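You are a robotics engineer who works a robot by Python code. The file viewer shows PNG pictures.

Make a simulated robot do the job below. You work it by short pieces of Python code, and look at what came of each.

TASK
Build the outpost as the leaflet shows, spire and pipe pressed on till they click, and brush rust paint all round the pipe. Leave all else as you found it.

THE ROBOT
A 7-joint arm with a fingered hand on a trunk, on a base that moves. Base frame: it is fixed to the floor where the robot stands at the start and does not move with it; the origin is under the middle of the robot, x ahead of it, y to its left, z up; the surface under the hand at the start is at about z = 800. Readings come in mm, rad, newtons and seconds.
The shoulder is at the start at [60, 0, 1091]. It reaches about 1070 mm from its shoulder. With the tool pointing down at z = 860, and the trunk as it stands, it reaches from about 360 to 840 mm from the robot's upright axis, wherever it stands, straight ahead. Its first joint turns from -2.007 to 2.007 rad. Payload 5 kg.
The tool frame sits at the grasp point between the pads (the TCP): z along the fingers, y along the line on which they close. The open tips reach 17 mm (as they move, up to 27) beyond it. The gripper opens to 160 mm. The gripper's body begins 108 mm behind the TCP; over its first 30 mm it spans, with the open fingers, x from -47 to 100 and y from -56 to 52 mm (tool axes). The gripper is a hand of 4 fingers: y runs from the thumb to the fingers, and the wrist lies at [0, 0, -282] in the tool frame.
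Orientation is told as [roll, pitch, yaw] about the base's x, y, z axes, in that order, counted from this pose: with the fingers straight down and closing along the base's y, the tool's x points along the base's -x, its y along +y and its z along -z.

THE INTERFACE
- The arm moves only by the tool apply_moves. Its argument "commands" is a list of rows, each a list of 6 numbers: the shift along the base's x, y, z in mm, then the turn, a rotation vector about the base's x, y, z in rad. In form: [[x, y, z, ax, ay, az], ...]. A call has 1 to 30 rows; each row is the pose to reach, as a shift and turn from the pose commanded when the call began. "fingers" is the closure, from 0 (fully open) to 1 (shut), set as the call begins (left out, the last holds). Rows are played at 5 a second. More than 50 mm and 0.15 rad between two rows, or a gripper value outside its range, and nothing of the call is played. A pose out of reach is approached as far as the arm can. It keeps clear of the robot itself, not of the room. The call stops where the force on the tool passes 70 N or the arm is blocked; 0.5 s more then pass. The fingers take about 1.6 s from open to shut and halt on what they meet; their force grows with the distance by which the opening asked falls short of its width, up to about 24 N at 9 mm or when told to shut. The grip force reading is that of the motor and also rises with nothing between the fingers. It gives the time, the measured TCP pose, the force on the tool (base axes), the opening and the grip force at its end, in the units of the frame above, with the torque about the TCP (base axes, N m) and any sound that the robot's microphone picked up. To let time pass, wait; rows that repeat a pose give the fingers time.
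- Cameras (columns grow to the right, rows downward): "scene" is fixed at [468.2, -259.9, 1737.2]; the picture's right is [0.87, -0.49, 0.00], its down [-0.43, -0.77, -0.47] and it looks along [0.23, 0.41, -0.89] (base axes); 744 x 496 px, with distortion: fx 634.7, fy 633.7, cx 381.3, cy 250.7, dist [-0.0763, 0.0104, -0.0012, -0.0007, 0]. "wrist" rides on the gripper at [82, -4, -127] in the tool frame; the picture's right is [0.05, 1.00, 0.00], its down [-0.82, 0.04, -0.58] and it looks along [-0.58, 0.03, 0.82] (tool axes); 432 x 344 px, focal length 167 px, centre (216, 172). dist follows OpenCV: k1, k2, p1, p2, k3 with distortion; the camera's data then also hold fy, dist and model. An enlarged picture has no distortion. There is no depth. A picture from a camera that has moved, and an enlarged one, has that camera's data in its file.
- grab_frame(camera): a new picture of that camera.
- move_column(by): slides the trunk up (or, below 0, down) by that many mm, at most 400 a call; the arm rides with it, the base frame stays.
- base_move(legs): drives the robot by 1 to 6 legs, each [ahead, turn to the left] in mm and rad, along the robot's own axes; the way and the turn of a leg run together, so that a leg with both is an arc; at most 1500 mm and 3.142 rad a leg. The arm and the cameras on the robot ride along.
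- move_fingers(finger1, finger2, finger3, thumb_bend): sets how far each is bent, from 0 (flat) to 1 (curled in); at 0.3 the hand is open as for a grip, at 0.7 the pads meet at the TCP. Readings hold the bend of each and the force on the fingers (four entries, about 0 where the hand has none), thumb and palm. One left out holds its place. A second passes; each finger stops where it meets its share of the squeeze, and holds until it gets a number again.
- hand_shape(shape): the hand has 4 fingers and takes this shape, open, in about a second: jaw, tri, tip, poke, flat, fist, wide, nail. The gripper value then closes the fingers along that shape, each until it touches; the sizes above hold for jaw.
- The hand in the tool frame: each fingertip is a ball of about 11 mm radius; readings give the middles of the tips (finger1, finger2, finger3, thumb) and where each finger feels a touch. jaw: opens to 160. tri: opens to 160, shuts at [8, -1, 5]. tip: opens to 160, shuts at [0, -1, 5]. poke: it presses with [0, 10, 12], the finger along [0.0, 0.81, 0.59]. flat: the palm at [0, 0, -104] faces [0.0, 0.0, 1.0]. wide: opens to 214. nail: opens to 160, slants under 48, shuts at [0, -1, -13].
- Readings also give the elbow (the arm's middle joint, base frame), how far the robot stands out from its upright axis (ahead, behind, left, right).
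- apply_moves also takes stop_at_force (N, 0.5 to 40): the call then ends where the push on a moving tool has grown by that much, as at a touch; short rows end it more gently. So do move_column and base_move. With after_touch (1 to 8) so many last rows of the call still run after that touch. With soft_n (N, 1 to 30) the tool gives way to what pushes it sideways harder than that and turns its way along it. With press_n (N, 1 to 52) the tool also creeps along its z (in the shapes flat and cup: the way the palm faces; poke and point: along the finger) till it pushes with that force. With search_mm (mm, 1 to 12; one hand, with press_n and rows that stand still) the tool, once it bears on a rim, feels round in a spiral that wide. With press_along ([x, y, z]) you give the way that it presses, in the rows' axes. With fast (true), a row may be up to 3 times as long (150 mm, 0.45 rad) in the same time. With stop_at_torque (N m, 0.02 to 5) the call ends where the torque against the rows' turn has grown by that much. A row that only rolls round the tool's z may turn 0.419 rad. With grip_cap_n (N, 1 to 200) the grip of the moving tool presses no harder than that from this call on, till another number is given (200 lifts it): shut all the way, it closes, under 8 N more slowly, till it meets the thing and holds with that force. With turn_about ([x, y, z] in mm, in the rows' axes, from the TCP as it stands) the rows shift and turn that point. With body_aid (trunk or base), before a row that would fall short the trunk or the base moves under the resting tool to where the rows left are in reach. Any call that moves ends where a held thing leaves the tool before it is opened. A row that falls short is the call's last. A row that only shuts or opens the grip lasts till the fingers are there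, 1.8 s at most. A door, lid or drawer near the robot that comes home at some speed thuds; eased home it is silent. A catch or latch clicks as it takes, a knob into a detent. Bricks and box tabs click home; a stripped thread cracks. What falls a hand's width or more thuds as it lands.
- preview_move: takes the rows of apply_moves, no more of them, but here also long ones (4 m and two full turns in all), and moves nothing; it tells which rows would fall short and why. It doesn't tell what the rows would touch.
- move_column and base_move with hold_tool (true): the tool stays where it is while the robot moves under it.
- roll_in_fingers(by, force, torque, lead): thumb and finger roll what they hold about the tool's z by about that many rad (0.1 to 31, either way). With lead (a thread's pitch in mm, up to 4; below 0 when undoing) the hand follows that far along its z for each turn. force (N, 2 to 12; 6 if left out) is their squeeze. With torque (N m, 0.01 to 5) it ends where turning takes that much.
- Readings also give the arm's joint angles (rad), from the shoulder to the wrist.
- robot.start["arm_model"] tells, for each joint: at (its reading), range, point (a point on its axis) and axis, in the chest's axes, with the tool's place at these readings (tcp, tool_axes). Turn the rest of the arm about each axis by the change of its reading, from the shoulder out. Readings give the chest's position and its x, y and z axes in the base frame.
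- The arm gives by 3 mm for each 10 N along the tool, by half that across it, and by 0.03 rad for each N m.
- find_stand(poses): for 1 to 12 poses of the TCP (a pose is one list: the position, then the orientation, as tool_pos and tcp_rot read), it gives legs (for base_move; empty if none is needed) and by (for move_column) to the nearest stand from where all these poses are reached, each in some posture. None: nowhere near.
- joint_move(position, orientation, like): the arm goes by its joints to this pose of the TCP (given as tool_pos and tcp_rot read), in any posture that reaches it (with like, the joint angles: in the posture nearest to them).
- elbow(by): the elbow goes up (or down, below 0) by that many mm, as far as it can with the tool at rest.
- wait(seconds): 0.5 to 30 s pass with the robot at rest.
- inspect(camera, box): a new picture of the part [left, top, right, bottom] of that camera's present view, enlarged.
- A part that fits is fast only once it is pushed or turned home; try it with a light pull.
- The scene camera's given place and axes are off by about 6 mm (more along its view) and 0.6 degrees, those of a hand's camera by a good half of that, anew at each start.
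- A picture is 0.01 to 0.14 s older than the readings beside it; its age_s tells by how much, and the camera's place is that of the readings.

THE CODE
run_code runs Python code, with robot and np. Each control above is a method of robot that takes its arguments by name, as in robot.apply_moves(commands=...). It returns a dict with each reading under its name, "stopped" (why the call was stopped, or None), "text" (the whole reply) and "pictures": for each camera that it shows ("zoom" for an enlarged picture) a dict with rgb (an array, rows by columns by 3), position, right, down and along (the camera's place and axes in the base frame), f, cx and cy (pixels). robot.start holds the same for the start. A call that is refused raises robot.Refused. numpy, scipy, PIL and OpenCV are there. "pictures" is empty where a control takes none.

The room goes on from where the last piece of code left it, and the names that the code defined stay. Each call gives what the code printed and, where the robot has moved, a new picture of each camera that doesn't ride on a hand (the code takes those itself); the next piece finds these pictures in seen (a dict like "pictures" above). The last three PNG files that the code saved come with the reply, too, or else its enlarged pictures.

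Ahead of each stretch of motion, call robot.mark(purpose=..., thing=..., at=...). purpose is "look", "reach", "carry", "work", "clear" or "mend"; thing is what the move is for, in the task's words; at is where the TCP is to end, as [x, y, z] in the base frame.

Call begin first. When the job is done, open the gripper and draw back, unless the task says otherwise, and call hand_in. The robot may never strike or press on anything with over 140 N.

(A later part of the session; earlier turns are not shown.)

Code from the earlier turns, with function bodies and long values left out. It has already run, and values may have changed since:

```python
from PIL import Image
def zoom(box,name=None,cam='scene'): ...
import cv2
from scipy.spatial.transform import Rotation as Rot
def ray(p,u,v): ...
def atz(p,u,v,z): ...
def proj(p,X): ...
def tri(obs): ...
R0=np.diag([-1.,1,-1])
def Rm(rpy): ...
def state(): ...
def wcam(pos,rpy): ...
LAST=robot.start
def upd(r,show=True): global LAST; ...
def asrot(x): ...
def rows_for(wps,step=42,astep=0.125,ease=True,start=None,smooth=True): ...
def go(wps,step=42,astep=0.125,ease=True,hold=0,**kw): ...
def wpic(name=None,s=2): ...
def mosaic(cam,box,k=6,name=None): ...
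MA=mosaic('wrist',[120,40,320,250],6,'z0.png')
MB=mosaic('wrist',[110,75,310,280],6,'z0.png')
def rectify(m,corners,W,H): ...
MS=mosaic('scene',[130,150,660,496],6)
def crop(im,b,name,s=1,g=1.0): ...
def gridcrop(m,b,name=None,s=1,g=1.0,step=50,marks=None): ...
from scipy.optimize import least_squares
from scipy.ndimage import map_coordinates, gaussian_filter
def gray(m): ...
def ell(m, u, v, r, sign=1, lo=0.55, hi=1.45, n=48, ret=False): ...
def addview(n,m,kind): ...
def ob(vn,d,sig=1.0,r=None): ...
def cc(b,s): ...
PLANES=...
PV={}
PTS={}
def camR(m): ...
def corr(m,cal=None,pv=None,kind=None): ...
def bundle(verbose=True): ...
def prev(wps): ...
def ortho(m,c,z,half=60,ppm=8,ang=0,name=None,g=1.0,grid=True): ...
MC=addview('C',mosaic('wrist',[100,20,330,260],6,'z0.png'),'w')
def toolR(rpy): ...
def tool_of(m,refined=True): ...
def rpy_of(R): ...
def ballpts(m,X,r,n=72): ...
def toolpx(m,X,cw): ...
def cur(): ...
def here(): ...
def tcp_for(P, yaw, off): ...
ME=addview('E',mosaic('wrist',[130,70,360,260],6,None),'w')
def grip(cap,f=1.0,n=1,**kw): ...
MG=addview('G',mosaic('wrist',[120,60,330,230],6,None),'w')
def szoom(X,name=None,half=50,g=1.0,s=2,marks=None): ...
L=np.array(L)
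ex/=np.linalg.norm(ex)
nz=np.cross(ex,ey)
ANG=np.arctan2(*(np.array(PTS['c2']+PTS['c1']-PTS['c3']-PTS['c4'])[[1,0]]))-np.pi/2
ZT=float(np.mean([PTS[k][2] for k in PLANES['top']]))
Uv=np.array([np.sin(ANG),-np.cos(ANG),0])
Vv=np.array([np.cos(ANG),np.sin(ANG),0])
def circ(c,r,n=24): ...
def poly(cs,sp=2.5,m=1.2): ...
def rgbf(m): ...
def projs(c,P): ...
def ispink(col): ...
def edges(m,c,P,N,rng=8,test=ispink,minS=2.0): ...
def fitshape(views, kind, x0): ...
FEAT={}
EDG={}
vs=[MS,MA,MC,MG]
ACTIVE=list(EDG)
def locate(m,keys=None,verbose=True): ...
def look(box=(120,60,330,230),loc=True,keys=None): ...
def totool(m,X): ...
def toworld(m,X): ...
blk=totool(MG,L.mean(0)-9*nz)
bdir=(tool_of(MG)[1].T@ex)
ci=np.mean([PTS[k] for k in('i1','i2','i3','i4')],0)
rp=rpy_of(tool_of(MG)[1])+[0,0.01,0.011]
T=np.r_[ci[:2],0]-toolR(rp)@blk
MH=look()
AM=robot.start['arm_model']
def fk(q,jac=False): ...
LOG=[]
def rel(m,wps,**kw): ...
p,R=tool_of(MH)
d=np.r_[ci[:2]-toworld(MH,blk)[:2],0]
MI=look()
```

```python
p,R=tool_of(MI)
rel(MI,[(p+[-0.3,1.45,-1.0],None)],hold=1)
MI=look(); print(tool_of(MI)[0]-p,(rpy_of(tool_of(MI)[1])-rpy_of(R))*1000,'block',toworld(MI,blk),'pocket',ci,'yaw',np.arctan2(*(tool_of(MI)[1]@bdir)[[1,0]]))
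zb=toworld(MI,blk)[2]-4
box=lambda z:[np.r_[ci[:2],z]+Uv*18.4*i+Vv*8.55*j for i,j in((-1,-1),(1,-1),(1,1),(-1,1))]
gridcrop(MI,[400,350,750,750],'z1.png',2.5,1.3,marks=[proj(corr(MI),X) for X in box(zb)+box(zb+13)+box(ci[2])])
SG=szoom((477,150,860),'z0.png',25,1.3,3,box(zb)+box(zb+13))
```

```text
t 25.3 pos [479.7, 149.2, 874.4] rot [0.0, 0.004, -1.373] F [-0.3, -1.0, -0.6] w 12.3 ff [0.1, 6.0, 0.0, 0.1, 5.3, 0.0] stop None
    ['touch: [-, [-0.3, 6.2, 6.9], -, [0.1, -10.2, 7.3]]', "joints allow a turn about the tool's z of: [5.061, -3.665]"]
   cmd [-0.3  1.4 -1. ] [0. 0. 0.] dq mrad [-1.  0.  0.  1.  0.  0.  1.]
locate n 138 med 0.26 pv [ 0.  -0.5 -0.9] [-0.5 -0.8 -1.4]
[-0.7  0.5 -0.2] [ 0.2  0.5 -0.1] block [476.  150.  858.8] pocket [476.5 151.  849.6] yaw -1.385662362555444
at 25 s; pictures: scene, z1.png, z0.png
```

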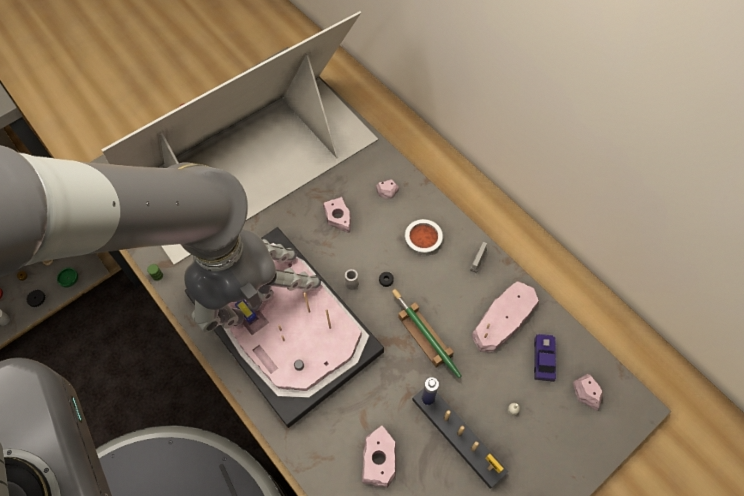

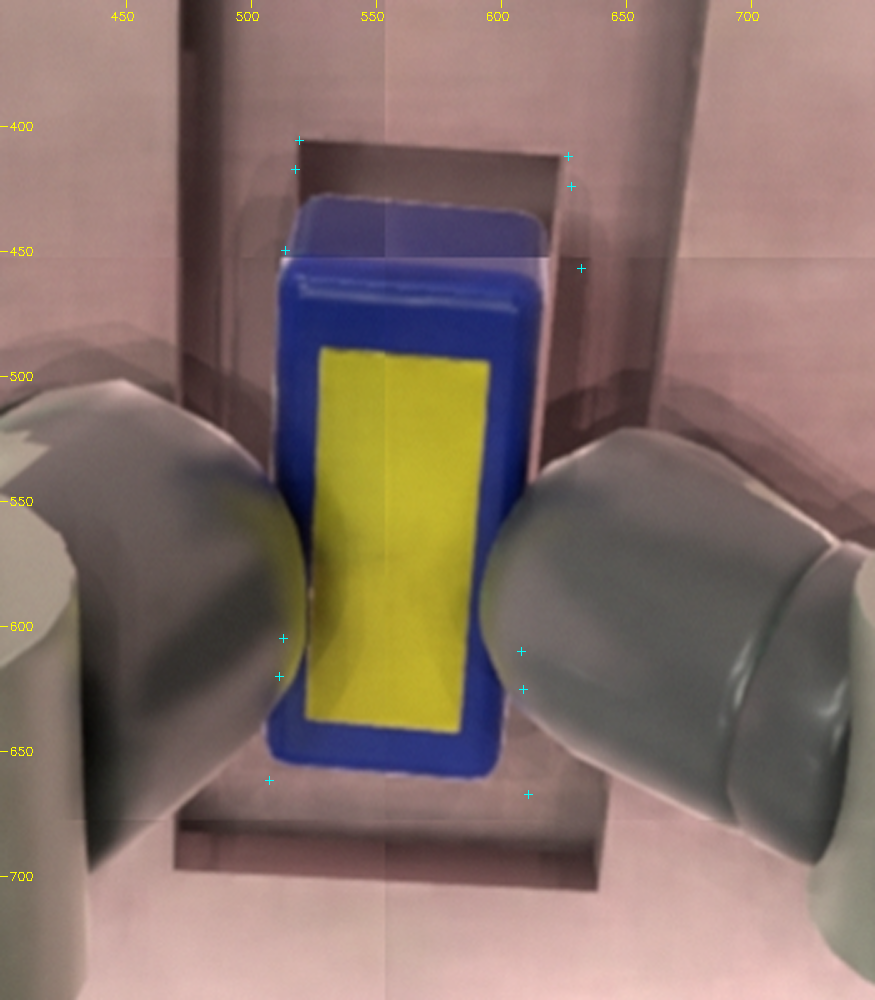

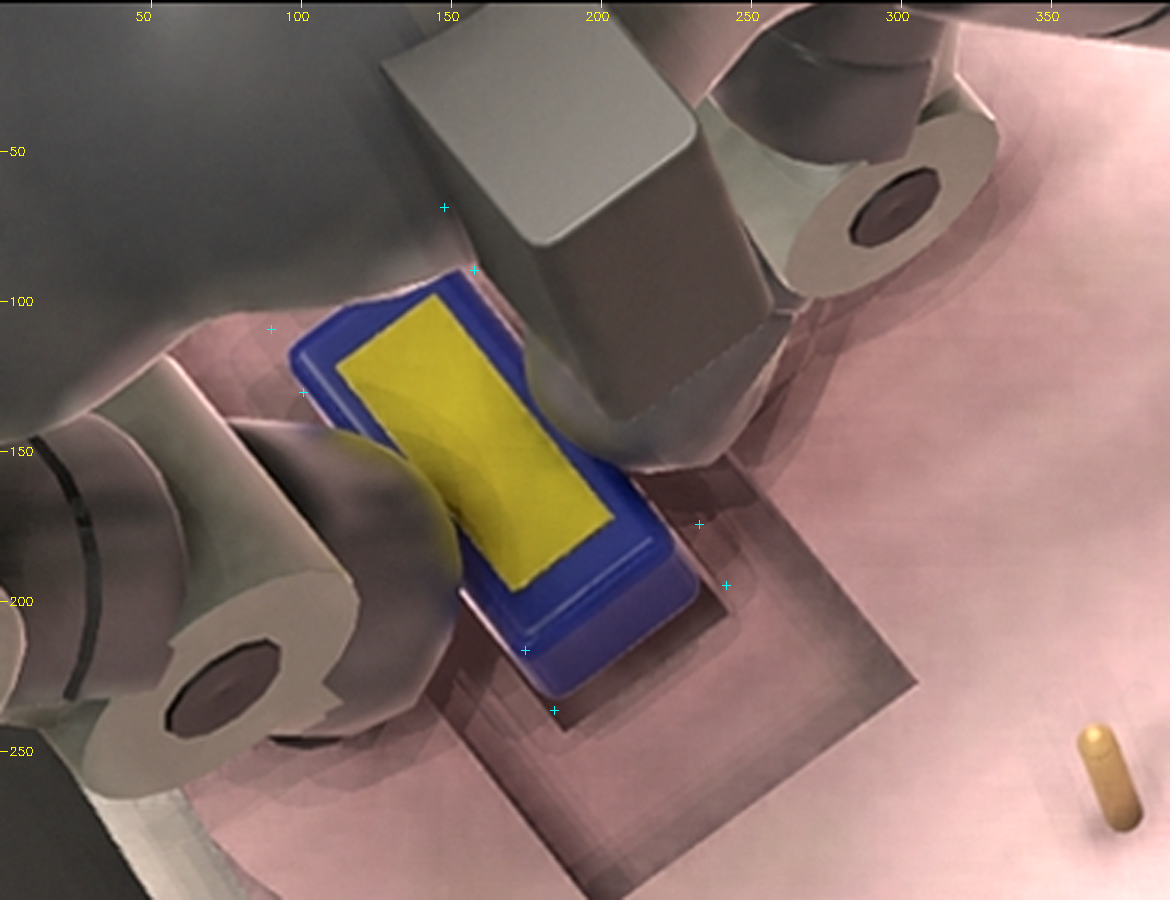

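```python
p,R=tool_of(MI)
rel(MI,[(p+[0.6,0.1,-0.6],None)],hold=1)
robot.mark(purpose='clear',thing='blue and yellow block (step 2)',at=[479,150,930])
r=upd(robot.apply_moves(commands=[[0,0,0,0,0,0]],fingers=0.84))
MI=look(); gridcrop(MI,[400,350,750,750],'z1.png',2.5,1.3,marks=[proj(corr(MI),X) for X in box(ci[2])])
SG=szoom((477,150,860),'z0.png',25,1.3,3,box(ci[2]))
```

```text
t 25.7 pos [478.7, 148.8, 873.7] rot [-0.002, 0.004, -1.373] F [0.8, -0.7, 0.5] w 12.4 ff [0.0, 6.2, 0.0, 0.1, 5.9, 0.1] stop None
    ['touch: [-, [-0.8, 6.0, 7.0], -, [-1.7, -10.1, 7.5]]', "joints allow a turn about the tool's z of: [5.061, -3.665]"]
   cmd [ 0.6  0.1 -0.6] [0. 0. 0.] dq mrad [ 0.  1. -2.  2.  0. -3.  2.]
t 27.2 pos [478.9, 148.8, 873.9] rot [0.0, 0.004, -1.373] F [-0.6, -0.3, 0.1] w 28.6 ff [0.0, 0.0, 0.0, 0.0, 0.8, 0.1] stop None
    ['mean force: [0.34, 0.22, 0.73]', 'touch: [-, -, -, [-7.2, -33.4, 19.4]]', "joints allow a turn about the tool's z of: [5.061, -3.665]"]
locate n 144 med 0.25 pv [ 0.4  0.1 -0.1] [-0.8 -1.1 -0.7]
at 27 s; pictures: scene, z1.png, z0.png
```

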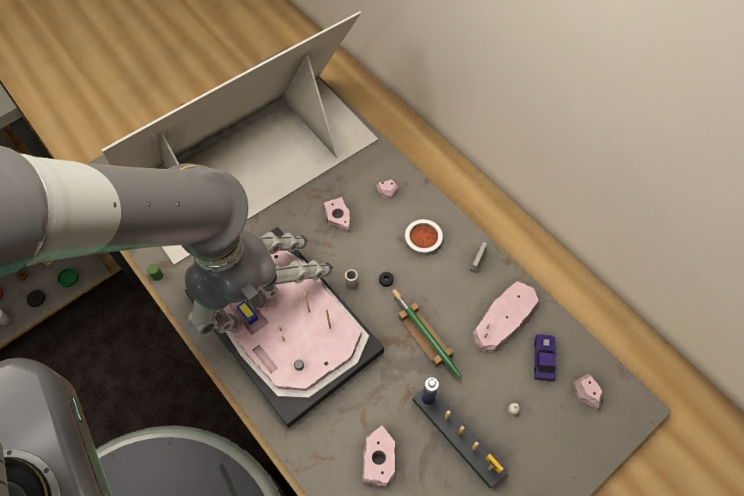

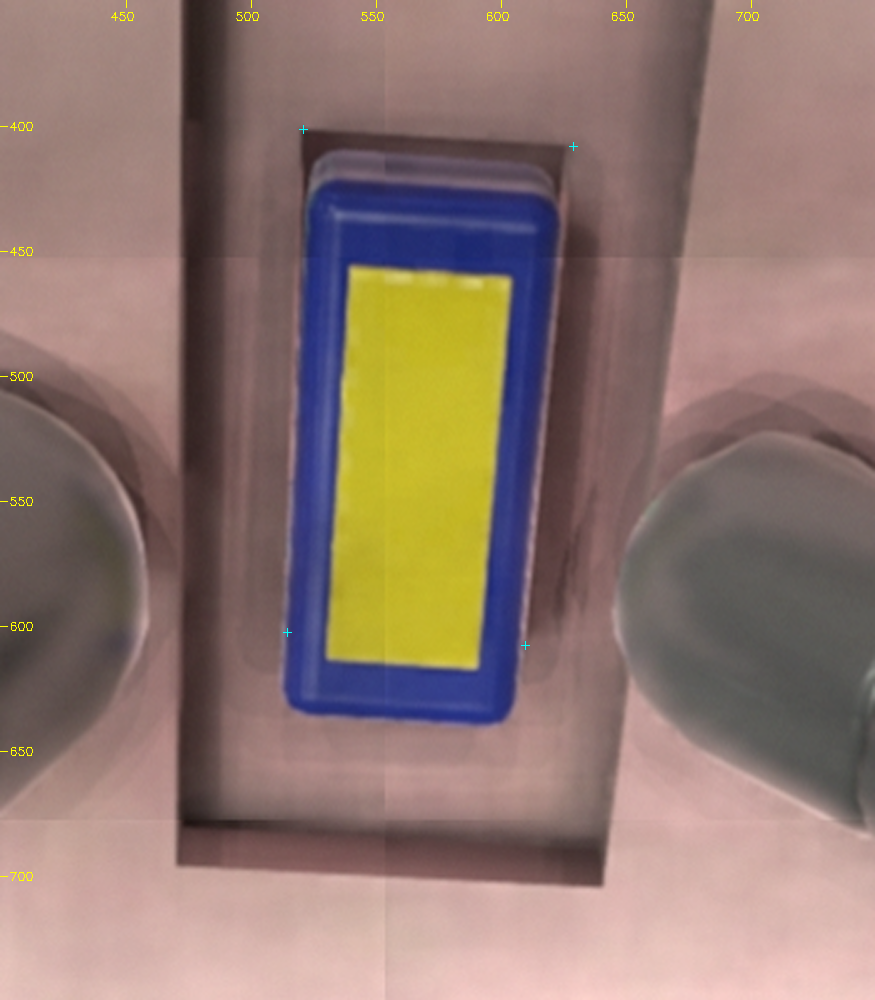

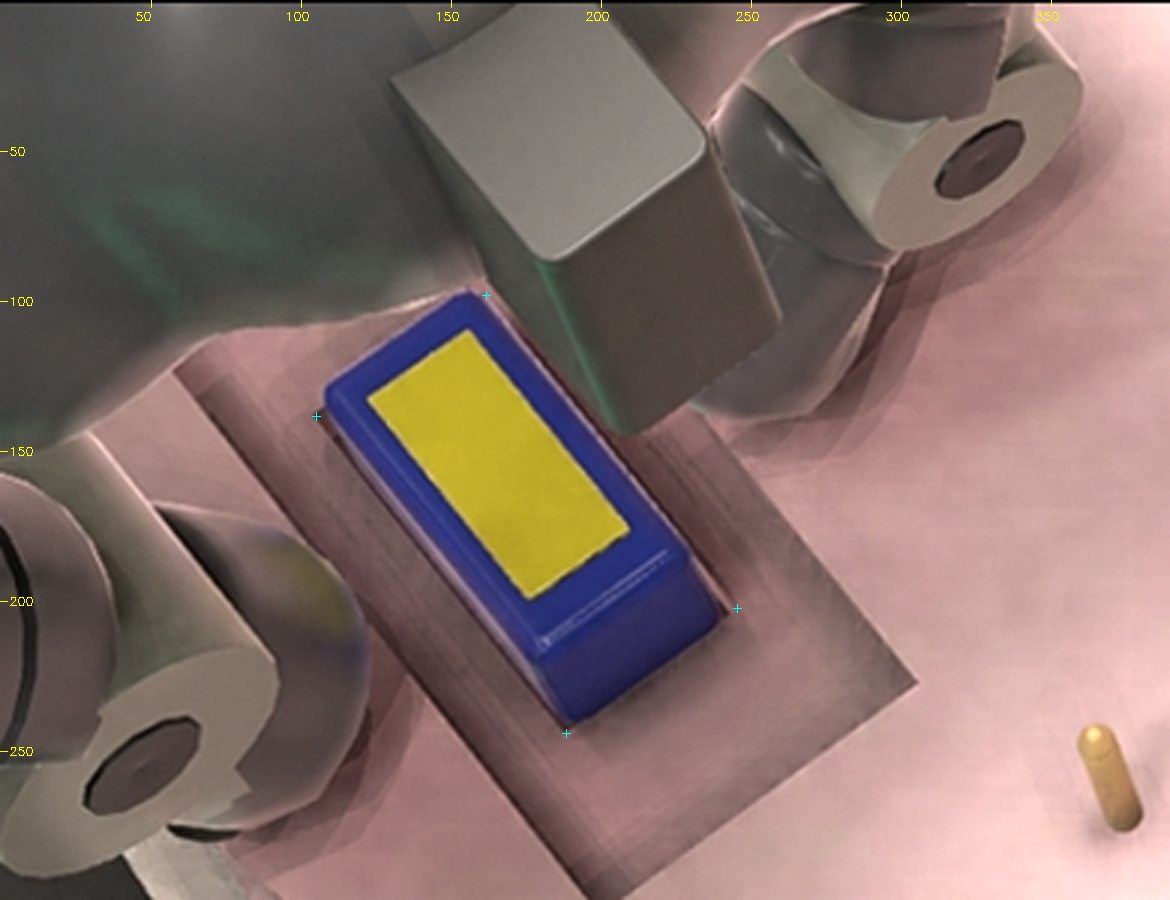

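```python
def label(MI,SG):
    out=[]
    for m in (MI,SG):
        im=m['rgb'].astype(int); mk=((im[:,:,0]>1.9*im[:,:,2])&(im[:,:,1]>1.8*im[:,:,2])&(im[:,:,1]>0.88*im[:,:,0])&(im[:,:,1]>70)).astype(np.uint8)
        cs=max(cv2.findContours(mk,cv2.RETR_EXTERNAL,cv2.CHAIN_APPROX_NONE)[0],key=cv2.contourArea)
        q=cv2.approxPolyDP(cs,6,True)[:,0].astype(float); c=corr(m)
        X=np.array([atz(c,*p,860) for p in q]); d=X-X.mean(0); o=np.argsort(np.arctan2(d@Vv,d@Uv)); out.append((c,q[o]))
    L=np.array([tri([(out[0][0],*a),(out[1][0],*b)])[0] for a,b in zip(out[0][1],out[1][1])]); return L
L=label(MI,SG); print(L); print((L.mean(0)-ci)@Uv,(L.mean(0)-ci)@Vv)
```

```text
[[469.4 162.3 857.6]
 [474.  138.  862.4]
 [482.9 139.9 863. ]
 [478.6 164.1 857.9]]
-0.18501278276667343 -0.25526843631108276
at 27 s; pictures: none, as the robot has not moved
```

```python
p,R=tool_of(MI); th=np.array(LAST['fingertips'][3]); print(th)
thw=p+R@th; u0,v0=(thw-ci)@Uv,(thw-ci)@Vv; print(u0,v0)
W=lambda u,v,dz:p+Uv*(u-u0)+Vv*(v-v0)+[0,0,dz]
robot.mark(purpose='mend',thing='blue and yellow block (step 2)',at=[float(x) for x in W(24.5,-1,0.7)])
rel(MI,[(W(6,v0,4),None),(W(22,-22,4),None),(W(34,-11,4),None),(W(33,-1,1.0),None),(W(30,-1,0.7),None)],step=12)
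MI=look(); p2,R2=tool_of(MI); thw=p2+R2@np.array(LAST['fingertips'][3]); print((thw-ci)@Uv,(thw-ci)@Vv,p2)
d=Uv*(24.5-(thw-ci)@Uv)
r=upd(robot.apply_moves(commands=[[float(x) for x in np.r_[d*k/5,0,0,0]] for k in (1,2,3,4,5,5)],stop_at_force=4))
MI=look(); gridcrop(MI,[150,250,850,750],'z1.png',1.5,1.3,marks=[proj(corr(MI),X) for X in box(ci[2])])
SG=szoom((477,150,860),'z0.png',25,1.3,3,box(ci[2]))
```

```text
[  0.1 -28.2   3.6]
4.048680670370506 -27.20271904292804
t 28.9 pos [510.5, 127.7, 872.6] rot [0.0, 0.004, -1.373] F [0.8, 0.5, 0.0] w 26.1 ff [0.0, 0.3, 0.0, 0.0, 0.4, 0.0] stop None
    ['touch: [-, -, -, [-7.1, -27.8, 19.4]]', "joints allow a turn about the tool's z of: [5.061, -3.665]"]
   cmd [ 30.6 -20.6   0.7] [0. 0. 0.] dq mrad [ 38.  45. -33. -66. -24.  31. -75.]
locate n 87 med 0.25 pv [-1.1  0.   0.6] [-0.5 -0.5 -1.5]
30.154255683312595 3.4525371093155766 [510.1 127.1 873.4]
t 30.4 pos [507.9, 132.8, 873.7] rot [-0.001, 0.006, -1.373] F [0.3, -2.4, 0.6] w 25.1 ff [0.0, 0.1, 0.0, 0.0, 1.8, 0.0] stop None
    ['touch: [-, -, -, [7.8, -29.3, 18.8]]', "joints allow a turn about the tool's z of: [5.061, -3.665]"]
locate n 100 med 0.25 pv [-0.2  0.1  0.3] [-0.8 -0.1  0.1]
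at 31 s; pictures: scene, z1.png, z0.png
```

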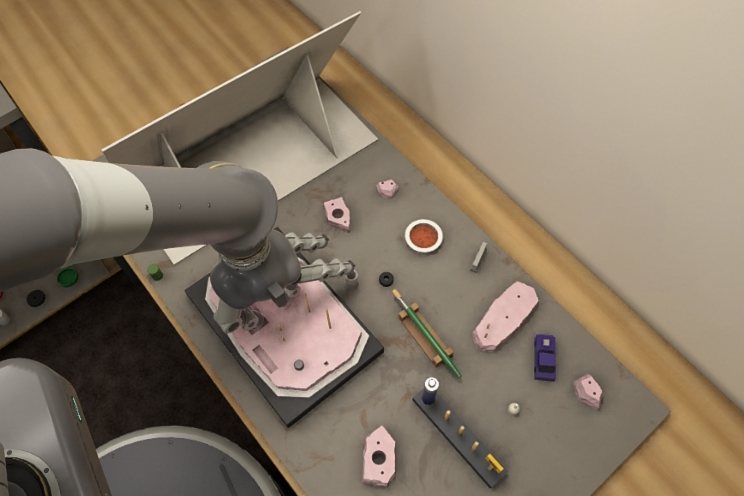

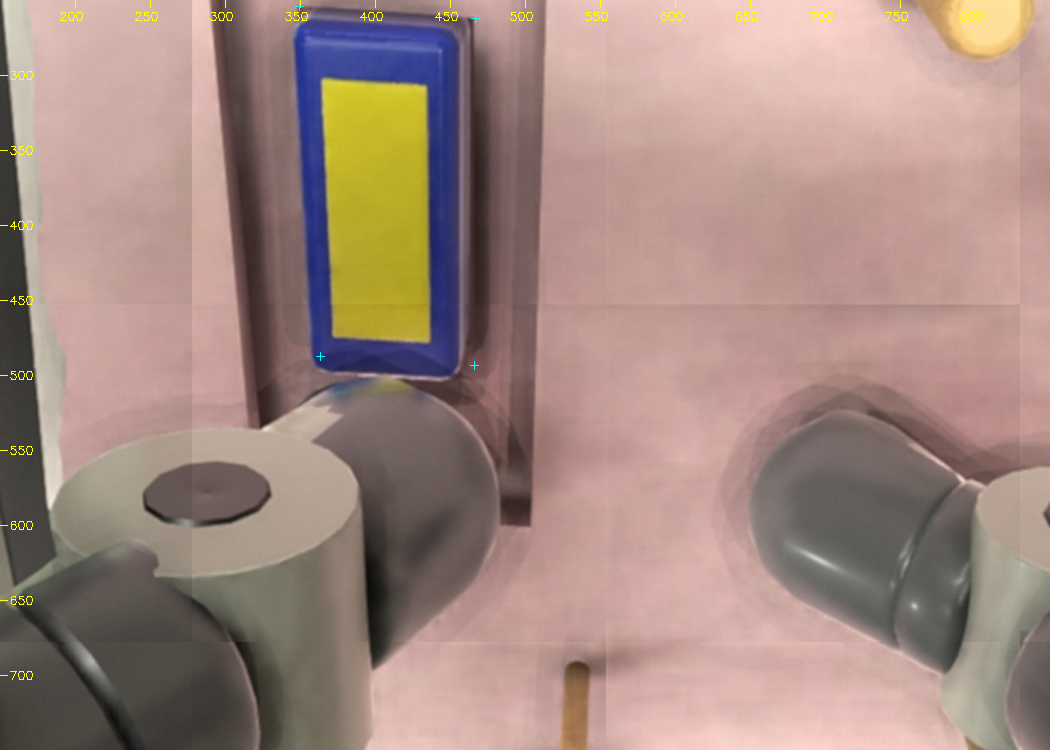

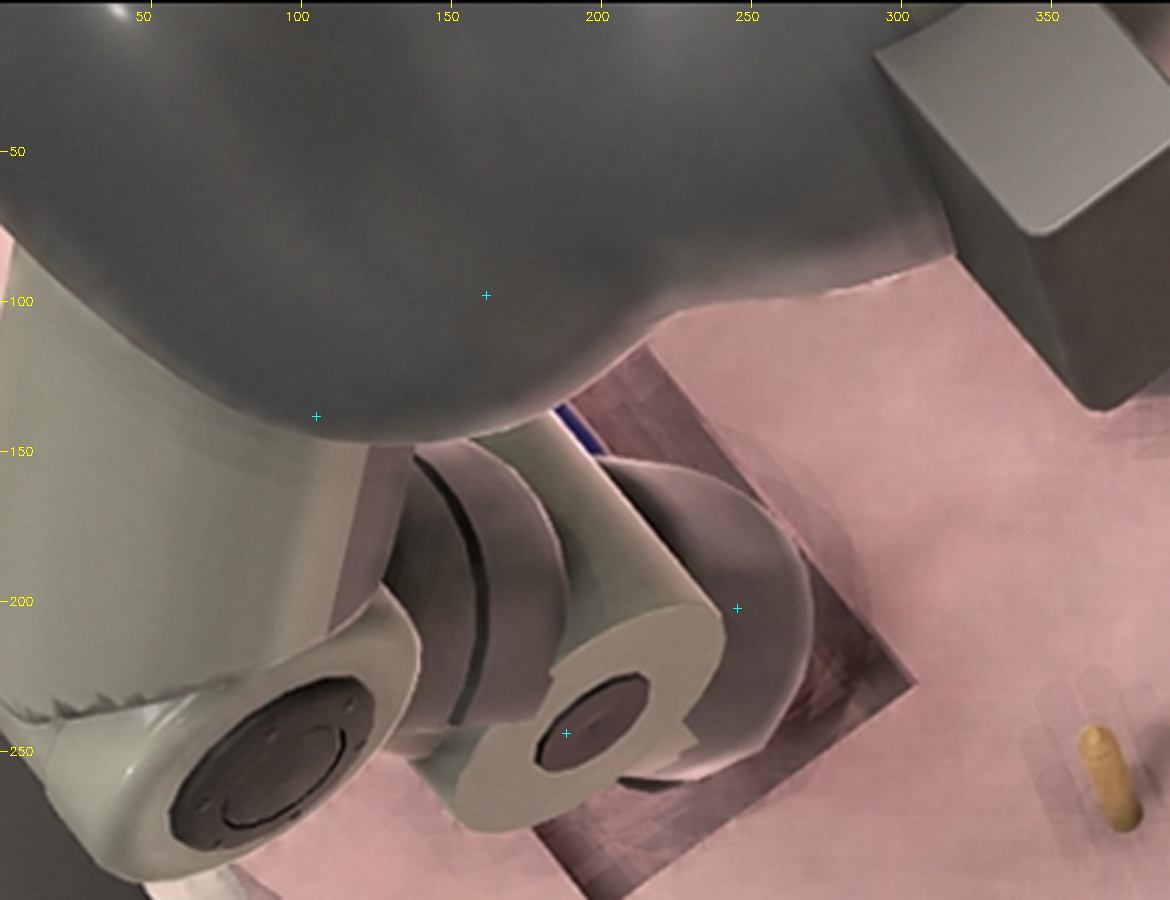

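```python
o=cc([150,250],1.5); c=corr(MI)
for z in (855,857,859):
    Lq=np.array([atz(c,*o(*q),z) for q in((322,79),(427,85),(430,342),(332,336))]); print(z,[round(float(np.linalg.norm(Lq[i]-Lq[(i+1)%4])),2) for i in range(4)],(Lq.mean(0)-ci)@Uv,(Lq.mean(0)-ci)@Vv)
print([round(float(np.linalg.norm(L[i]-L[(i+1)%4])),2) for i in range(4)])
def patch(m,X,h=90,s=4,g=1.5,marks=None):
    u,v=proj(corr(m),X); b=[int(u-h),int(v-h),int(u+h),int(v+h)]
    b[0]=max(b[0],0);b[1]=max(b[1],0)
    im=gridcrop(m,b,None,s,g,20 if s>=3 else 50,marks=None if marks is None else [proj(corr(m),Y) for Y in marks])
    out=np.zeros((int(2*h*s),int(2*h*s),3),np.uint8); out[:im.shape[0],:im.shape[1]]=im[:out.shape[0],:out.shape[1]]; return out,b
def multi(ms,X,hs,name,size=720,g=1.5,marks=None):
    ims=[];fs=[]
    for i,(m,h) in enumerate(zip(ms,hs)):
        s=size/(2*h); im,b=patch(m,X,h,s,g,marks); ims.append(cv2.resize(im,(size,size)))
        fs.append((lambda b,s,i:lambda x,y:cc(b,s)(x-(i%2)*size,y-(i//2)*size))(b,s,i))
    if len(ims)%2: ims.append(ims[0]*0)
    Image.fromarray(np.vstack([np.hstack(ims[i:i+2]) for i in range(0,len(ims),2)])).save(name)
    return fs
fs=multi([MS,MA,MC,MB],(838,-118,825),[180,80,80,60],'z0.png',g=1.9)
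```

```text
855 [10.09, 26.69, 10.4, 26.59] 0.19809157405041464 -0.7430238252446807
857 [9.96, 26.34, 10.26, 26.24] -0.521152641791693 -0.4335294002769784
859 [9.82, 25.98, 10.12, 25.88] -1.2403968576338005 -0.12403497530927626
[25.21, 9.13, 25.14, 9.41]
at 31 s; pictures: z0.png
```

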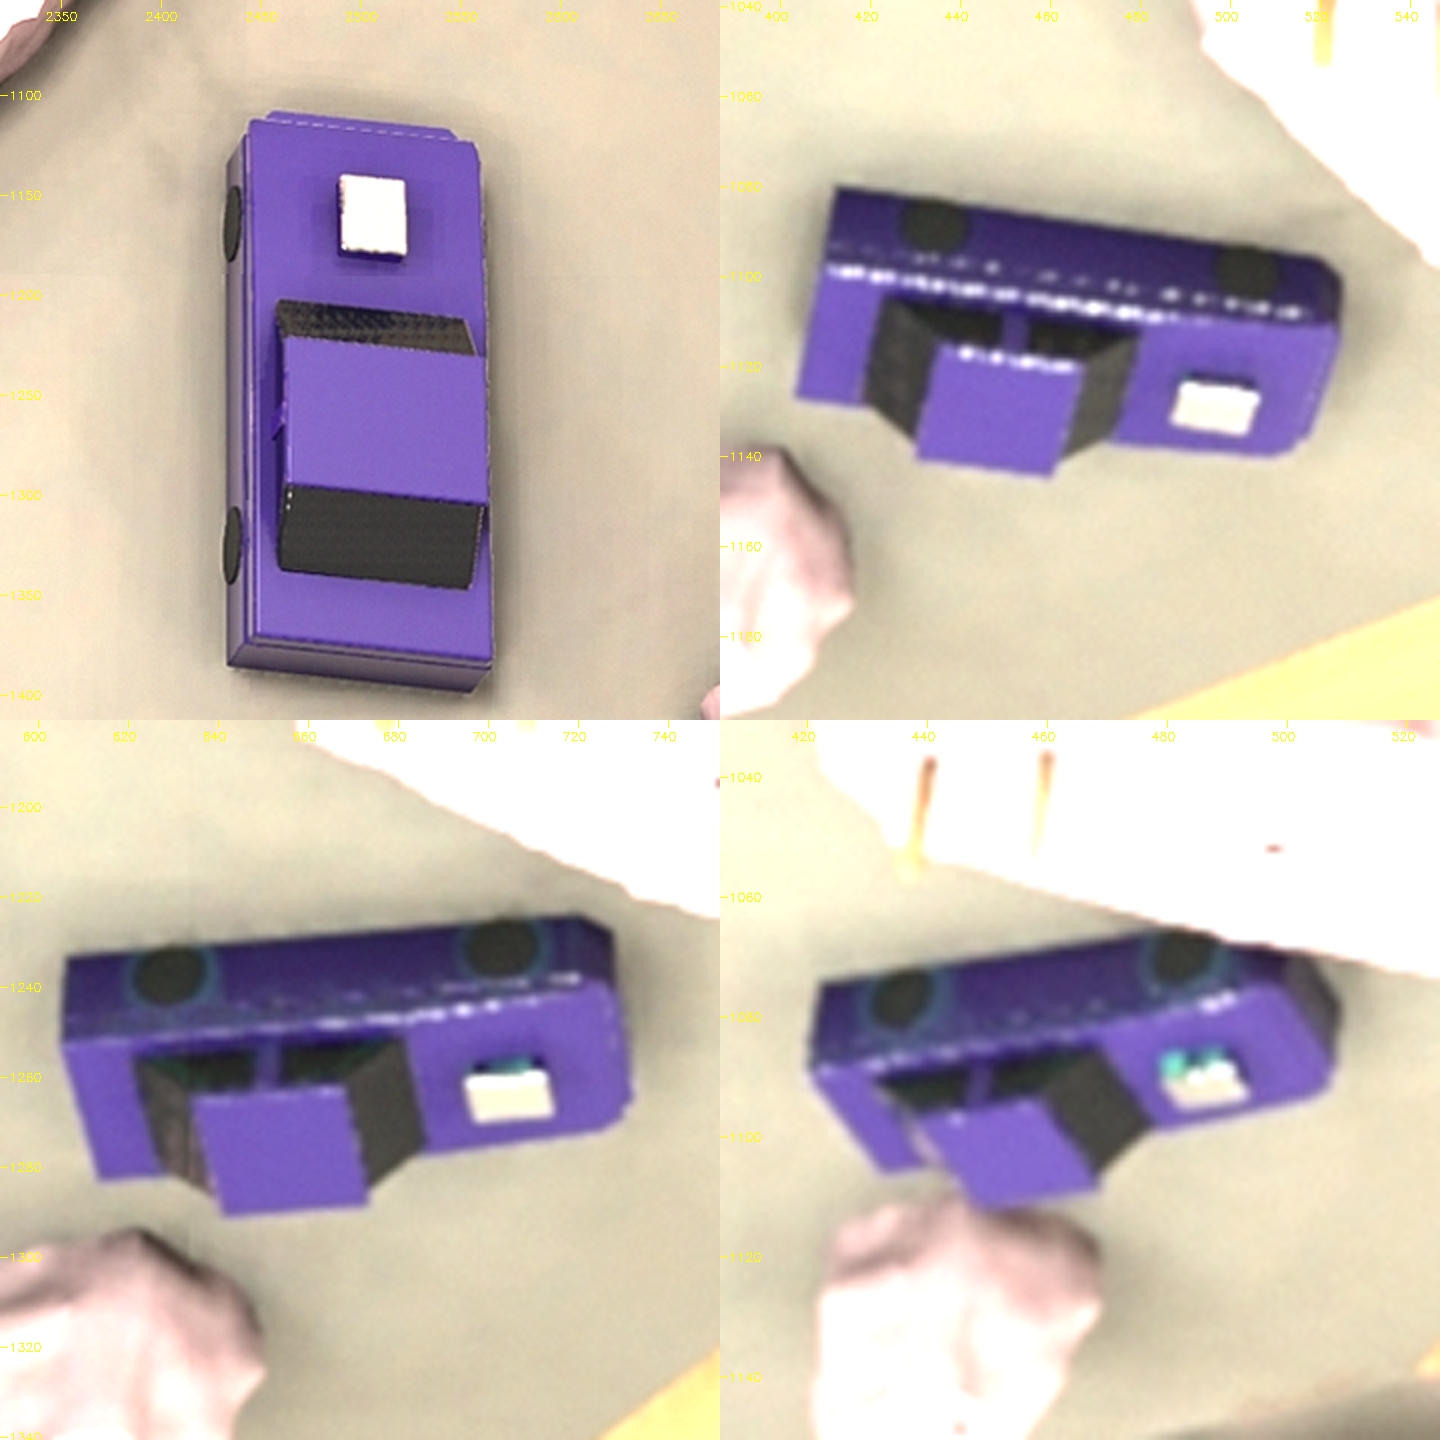

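```python
def quadfit(m,q,chan,rng=4):
    im=rgbf(m); ch=chan(im); q=np.array(q,float); lines=[]
    for a,b in zip(q,np.roll(q,-1,0)):
        t=(b-a)/np.linalg.norm(b-a); n=np.array([t[1],-t[0]]); pts=[]
        for f in np.linspace(0.12,0.88,25):
            s=np.arange(-rng,rng,0.1); c0=a+(b-a)*f
            pr=map_coordinates(ch,[c0[1]+n[1]*s,c0[0]+n[0]*s],order=3,prefilter=False); g=np.abs(np.gradient(pr))**2
            pts.append(c0+n*(g@s)/g.sum())
        v=cv2.fitLine(np.array(pts,np.float32),cv2.DIST_HUBER,0,0.01,0.01).ravel(); lines.append(np.cross([v[2],v[3],1],[v[2]+v[0]*100,v[3]+v[1]*100,1]))
    X=np.array([np.cross(lines[i-1],lines[i]) for i in range(len(q))]); return X[:,:2]/X[:,2:]
yl=lambda im:im[1]-im[2]
q=quadfit(MI,[o(*q) for q in((322,79),(427,85),(430,342),(332,336))],yl)
Lq=np.array([atz(c,*p,857) for p in q]); print([round(float(np.linalg.norm(Lq[i]-Lq[(i+1)%4])),2) for i in range(4)])
q=quadfit(ME,[(474,423),(538,426),(528,565),(469,562)],yl)
Lq=np.array([atz(corr(ME),*p,PTS['y1'][2]) for p in q]); print([round(float(np.linalg.norm(Lq[i]-Lq[(i+1)%4])),2) for i in range(4)])
ms=[MS,MA,MC,MB]
def tri_m(ms,fs,pts):
    return tri([(corr(m),*f(*q)) for m,f,q in zip(ms,fs,pts) if q is not None])
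CARP={}
for k,pts in dict(rFL=[(285,335),(1083,361),(345,1085),(1043,1097)],rFR=[(485,357),(1054,478),(370,1205),(1102,1190)],rRR=[(487,505),(916,460),(224,1217),None],rRL=[(284,483),(940,343),(192,1095),None],
   bRL=[(227,664),(835,186),(66,957),(819,985)],tRL=[(252,636),(826,270),(62,1043),(810,1070)],tRR=[(490,658),(795,399),(100,1181),(885,1172)],wFL=[(279,299),(1140,335),(404,1037),(1098,1045)],sc=[(373,215),(1215,409),(510,1096),(1207,1092)]).items():
    X,e=tri_m(ms,fs,pts); CARP[k]=X; print(k,X,np.array(e))
d=CARP['rFL']+CARP['rFR']-CARP['rRL']-CARP['rRR']; print(np.arctan2(d[1],d[0]))
cS=corr(MS); zt=CARP['tRL'][2]
for q in((252,636),(490,658),(250,140),(480,160),(272,112),(452,130)): print(atz(cS,*fs[0](*q),zt))
```

```text
[9.98, 26.39, 10.09, 26.31]
[10.04, 26.25, 10.09, 26.25]
rFL [ 828.6 -112.2  832.8] [0.3 0.3 0.3 0.4]
rFR [ 848.1 -126.4  833.4] [0.2 0.2 0.1 0.4]
rRR [ 837.2 -141.5  833.7] [0.2 0.3 0.2]
rRL [ 817.2 -127.3  833.3] [0.1 0.2 0.2]
bRL [ 805.4 -139.5  813. ] [0.1 0.3 0.  0.3]
tRL [ 806.3 -139.6  825.2] [0.6 0.8 0.2 0.6]
tRR [ 829.3 -156.3  825.1] [0.2 0.5 0.2 0.6]
wFL [ 833.3 -106.8  826.4] [0.2 0.5 0.  0.6]
sc [ 849.5 -103.7  828.1] [0.  0.1 0.2 0.1]
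0.9376797267245
[ 805.6 -139.8  825.2]
[ 829.3 -156.2  825.2]
[843.2 -87.6 825.2]
[ 866.8 -103.9  825.2]
[847.8 -85.9 825.2]
[866.1 -98.9 825.2]
at 31 s; pictures: none, as the robot has not moved
```

```python
ycar=0.947; dcar=np.array([np.cos(ycar),np.sin(ycar),0]); ccar=np.array([837.1,-120.3,813.0])
G=ccar-4*dcar; G[2]=833.0
rp=(0.04,0,ycar)
T=G-toolR(rp)@np.array([0,-2,5.]); print(T)
p,r=cur()
wps=[(p+Uv*2+[0,0,14],None),(p+Uv*2+[0,0,70],(0,0,-1.3)),((600,70,975),(0,0,-0.7)),((780,-80,940),(0.03,0,0.6)),((T[0],T[1],890),rp),((T[0],T[1],866),None)]
print(prev([(w[0],w[1] if w[1] is not None else (rp if i else r)) for i,w in enumerate(wps)]))
robot.mark(purpose='reach',thing='car (step 3)',at=[float(x) for x in T])
go(wps,step=40,astep=0.135,hold=1,fingers=0.74)
print(LAST['fingertips'],LAST['joint angles'])
MJ=look(loc=False); c=corr(MJ); print(tool_of(MJ)[0],rpy_of(tool_of(MJ)[1])*1000)
gridcrop(MJ,[0,0,1260,1020],'z0.png',1.2,1.5,100,marks=[proj(c,X) for X in list(CARP.values())+[PTS[k] for k in('E1','E2','e1t','e2t','C1','C2')]]);
```

```text
[ 833.3 -122.5  838.1]
every row is in reach
t 35.3 pos [835.4, -121.0, 863.5] rot [0.044, 0.003, 0.941] F [-0.1, -0.5, -0.5] w 42.5 ff [0.1, 0.0, 0.1, 0.0, 0.0, 0.0] stop None
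    ["joints allow a turn about the tool's z of: [6.283, -0.175]"]
[[29.8, 123.4, -13.6], [0.5, 31.2, 5.8], [-29.6, 125.6, -15.4], [-0.1, -33.7, 4.0]] [0.442, 1.105, 0.621, 0.929, -1.002, 1.532, -2.899]
[ 834.7 -121.5  865.5] [ 42.7   3.9 943. ]
at 35 s; pictures: scene, z0.png
```

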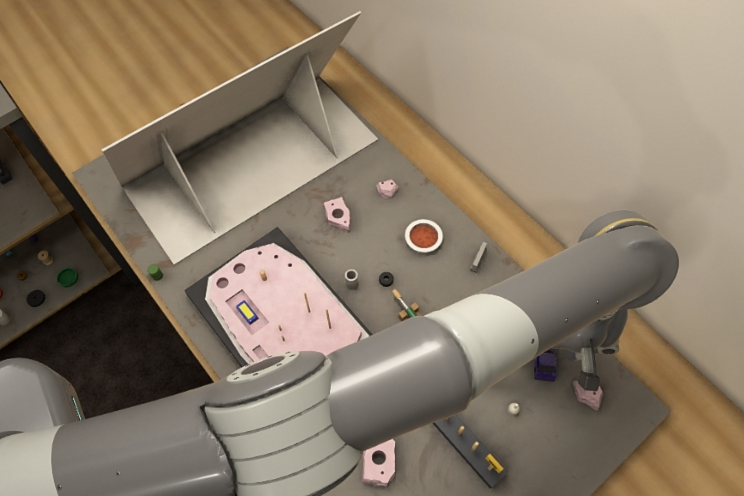

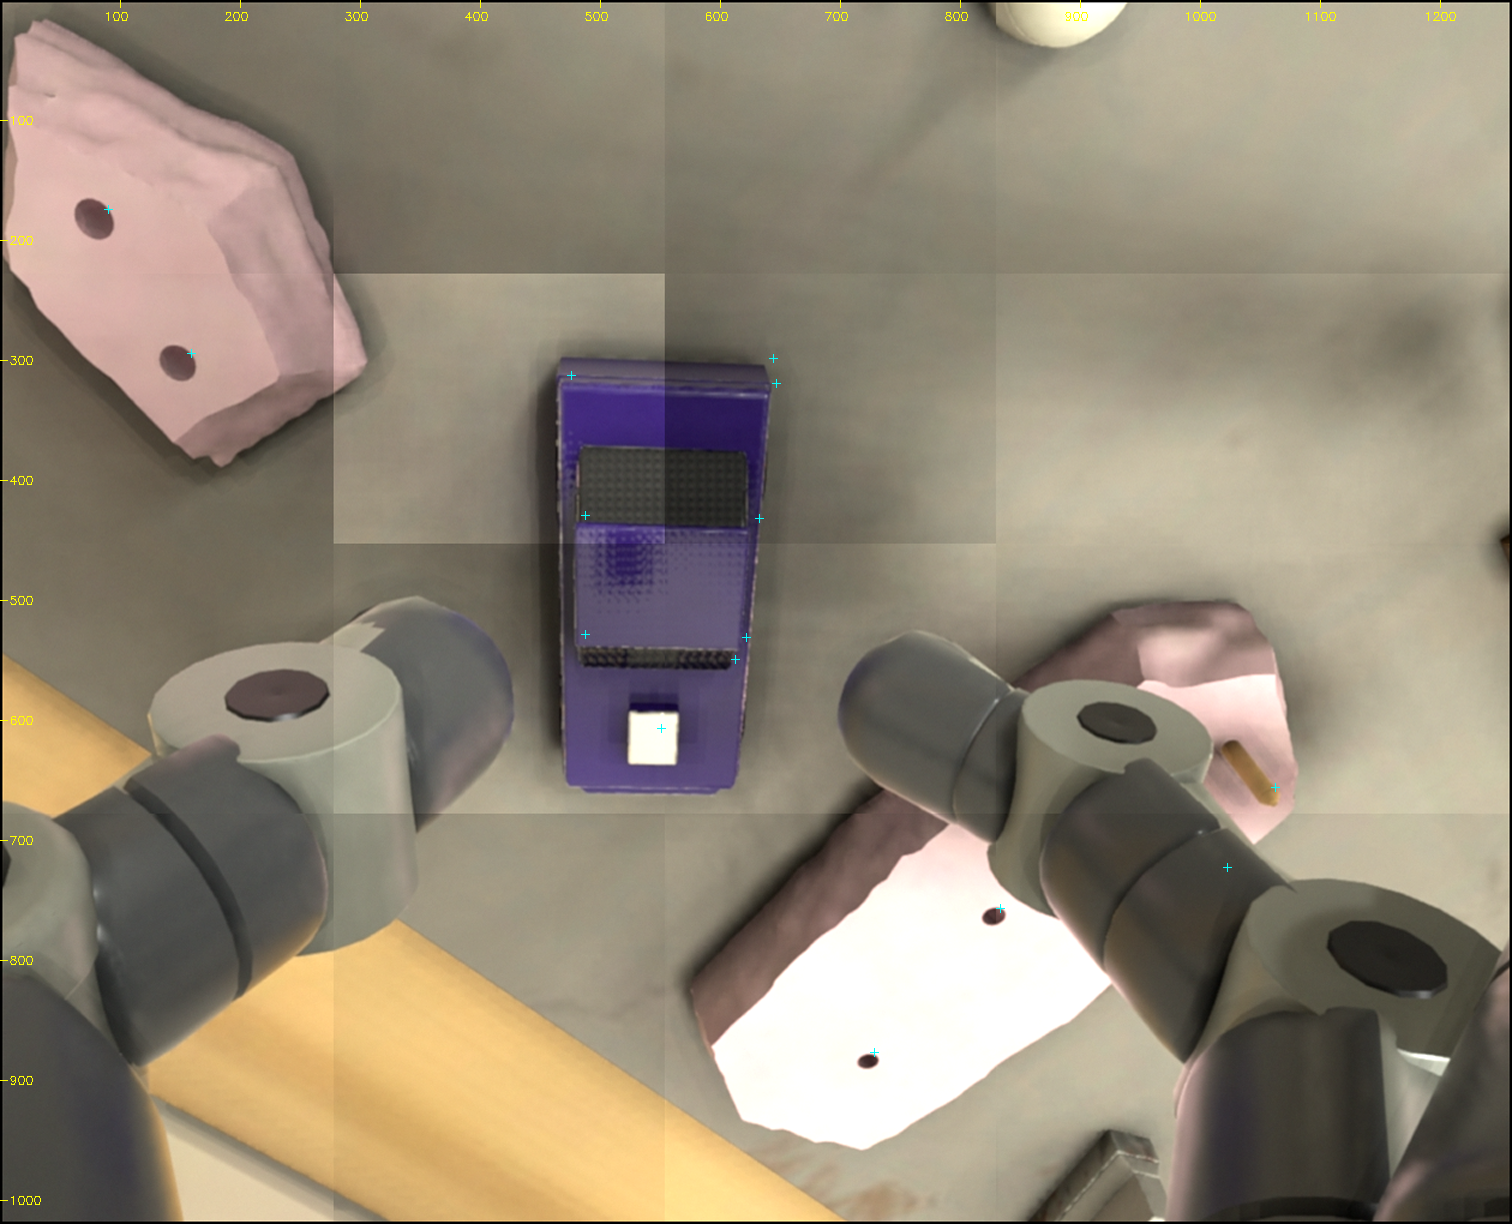

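```python
addview('J',MJ,'w'); o=cc([0,0],1.2)
for k,pts in dict(rFL=[(285,335),(1083,361),(345,1085),(1043,1097)],rFR=[(485,357),(1054,478),(370,1205),(1102,1190)],rRR=[(487,505),(916,460),(224,1217),None],rRL=[(284,483),(940,343),(192,1095),None]).items():
    for m,f,q in zip(ms,fs,pts):
        if q is not None: ob(m['name'],{k:f(*q)})
ob('J',dict(C2=o(94,218,20),C1=o(177,363,18),E2=o(993,916,10),E1=o(868,1061,9),e2t=o(1270,797),rRR=o(576,523),rRL=o(750,528),rFL=o(738,649),rFR=o(577,646),scoop=o(653,738)))
PLANES['roof']=['rFL','rFR','rRR','rRL']
def refit(verbose=True):
    global ZT,ANG,Uv,Vv
    old=PTS['sq'].copy(); bundle(verbose)
    ZT=float(np.mean([PTS[k][2] for k in PLANES['top']])); ANG=np.arctan2(*(np.array(PTS['c2']+PTS['c1']-PTS['c3']-PTS['c4'])[[1,0]]))-np.pi/2
    Uv=np.array([np.sin(ANG),-np.cos(ANG),0]); Vv=np.array([np.cos(ANG),np.sin(ANG),0]); d=PTS['sq']-old
    for k in FEAT:
        x=FEAT[k].copy(); x[:2]+=d[:2]; FEAT[k],EDG[k],e=fitshape(vs,'c' if len(x)==3 else 'r',x)
    print('shift',d,'ZT',ZT,'ANG',ANG)
refit()
roof=np.array([PTS[k] for k in PLANES['roof']]); print(roof)
G=roof.mean(0)+3.8*dcar; G[2]=roof[:,2].mean()-0.5
T=G-toolR(rp)@np.array([0,-2,5.]); print(T,tool_of(MJ)[0])
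rel(MJ,[(T,rp)],step=12,hold=1)
MK=look(loc=False); print(tool_of(MK)[0]); c=corr(MK)
gridcrop(MK,[200,200,900,800],'z0.png',1.5,1.5,100,marks=[proj(c,X) for X in roof]);
```

```text
cal s [5.1 5.  3.3] [ 7.3  1.8 -0.6] +- [1.3 1.3 1.3] [1.3 1.3 1. ]
cal w [0.6 4.4 0. ] [ 4.8  1.6 -0.1] +- [0.4 0.5 0.9] [1.  1.  1.2]
S0 rms 0.58 [] 
A rms 0.82 [('Tt', 2.4), ('R1', 2.0)] (array([0.5, 0.2, 0.3]), array([-0.6,  0.6, -0.8]))
B rms 0.84 [] (array([-0.3,  0.1, -0.1]), array([-0.2, -0.2, -1. ]))
W0 rms 0.64 [] (array([-0.3,  0.1,  0. ]), array([ 0.2,  0.2, -0.2]))
C rms 0.56 [] (array([-0.1, -0.4,  0.6]), array([-0.6, -1.5,  0.8]))
D rms 0.34 [] (array([-0.1, -0. , -0.6]), array([ 0.1,  0.7, -0.2]))
E rms 0.49 [] (array([ 0.7, -0.1,  0. ]), array([-0.4,  0. ,  0.3]))
G rms 0.45 [] (array([0.2, 0.1, 0.3]), array([-0. , -0.5,  1. ]))
J rms 0.35 [] (array([-0.5,  0. , -0.6]), array([-0.4,  1. ,  0.6]))
shift [0.4 0.4 0.3] ZT 855.1889225281157 ANG 0.18584837578353852
[[ 829.  -111.9  834.2]
 [ 848.6 -126.1  834.3]
 [ 837.6 -141.4  834.3]
 [ 817.7 -127.2  834.2]]
[ 834.  -122.5  838.8] [ 834.  -121.5  864.8]
t 36.6 pos [833.6, -121.4, 838.7] rot [0.044, -0.005, 0.949] F [0.1, 0.3, 0.3] w 42.5 ff [0.0, 0.0, 0.0, 0.1, 0.0, 0.1] stop None
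    ["joints allow a turn about the tool's z of: [6.283, -0.175]"]
   cmd [ -0.  -1. -26.] [ 2.  -5.5  3.4] dq mrad [ 10.  24.   2.  24.  12. -59.  21.]
[ 833.9 -123.   839.2]
at 37 s; pictures: scene, z0.png
```

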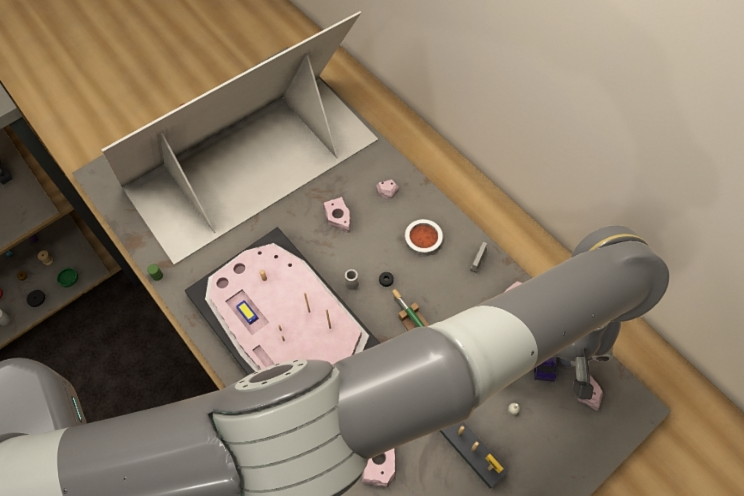

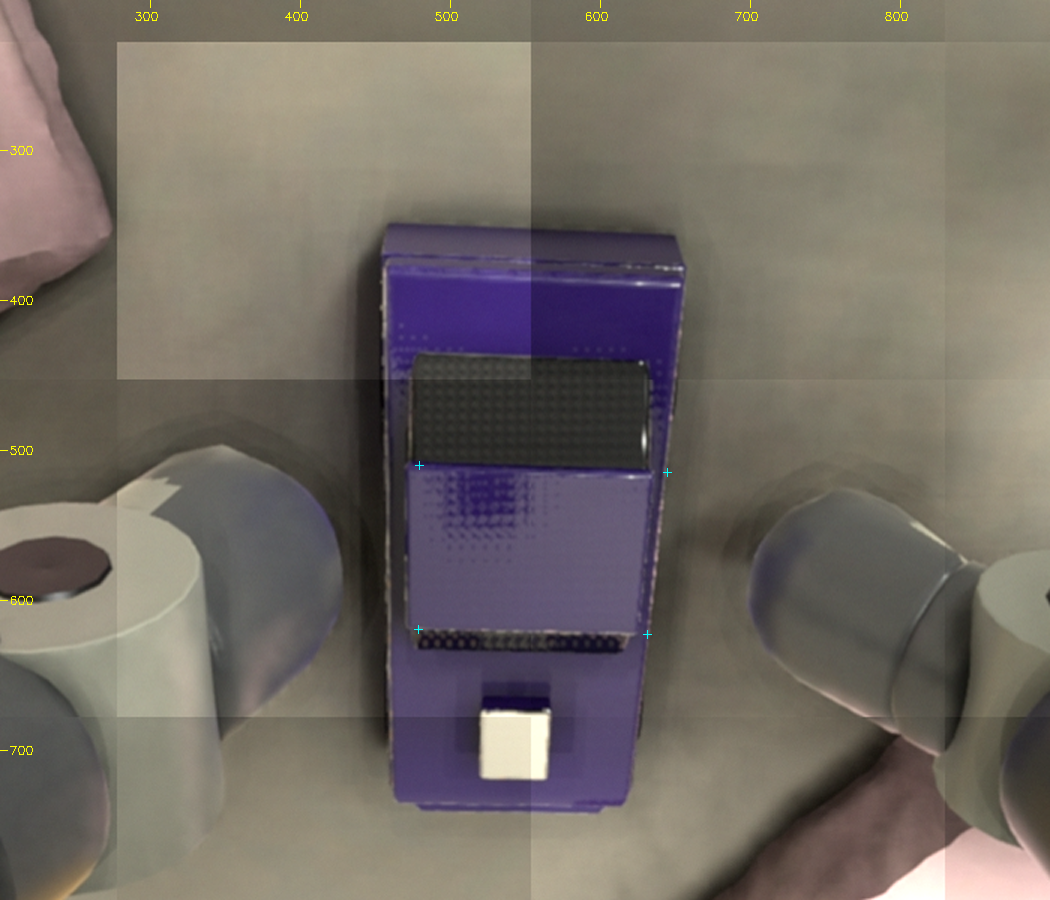

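```python
grip(8)
MK=look(loc=False); print(tool_of(MK)[0]); c=corr(MK)
gridcrop(MK,[200,200,900,800],'z0.png',1.5,1.5,100,marks=[proj(c,X) for X in roof]);
```

```text
t 38.3 pos [833.8, -121.4, 838.2] rot [0.044, -0.005, 0.949] F [0.0, 0.6, -0.5] w 23.4 ff [0.0, 6.2, 0.0, 0.1, 6.2, 0.0] stop None
    ['mean force: [0.02, -0.02, 0.06]', 'touch: [-, [-0.9, 10.3, 6.0], -, [-0.6, -15.3, 3.7]]', "joints allow a turn about the tool's z of: [6.283, -0.175]"]
   grip 7.9 [[29.9, 108.6, -2.1], [0.1, 17.7, 6.2], [-30.2, 114.5, -7.0], [0.5, -24.6, 2.7]] [0.14, 0.66, 0.1, 0.63]
[ 834.1 -123.   838.7]
at 38 s; pictures: scene, z0.png
```

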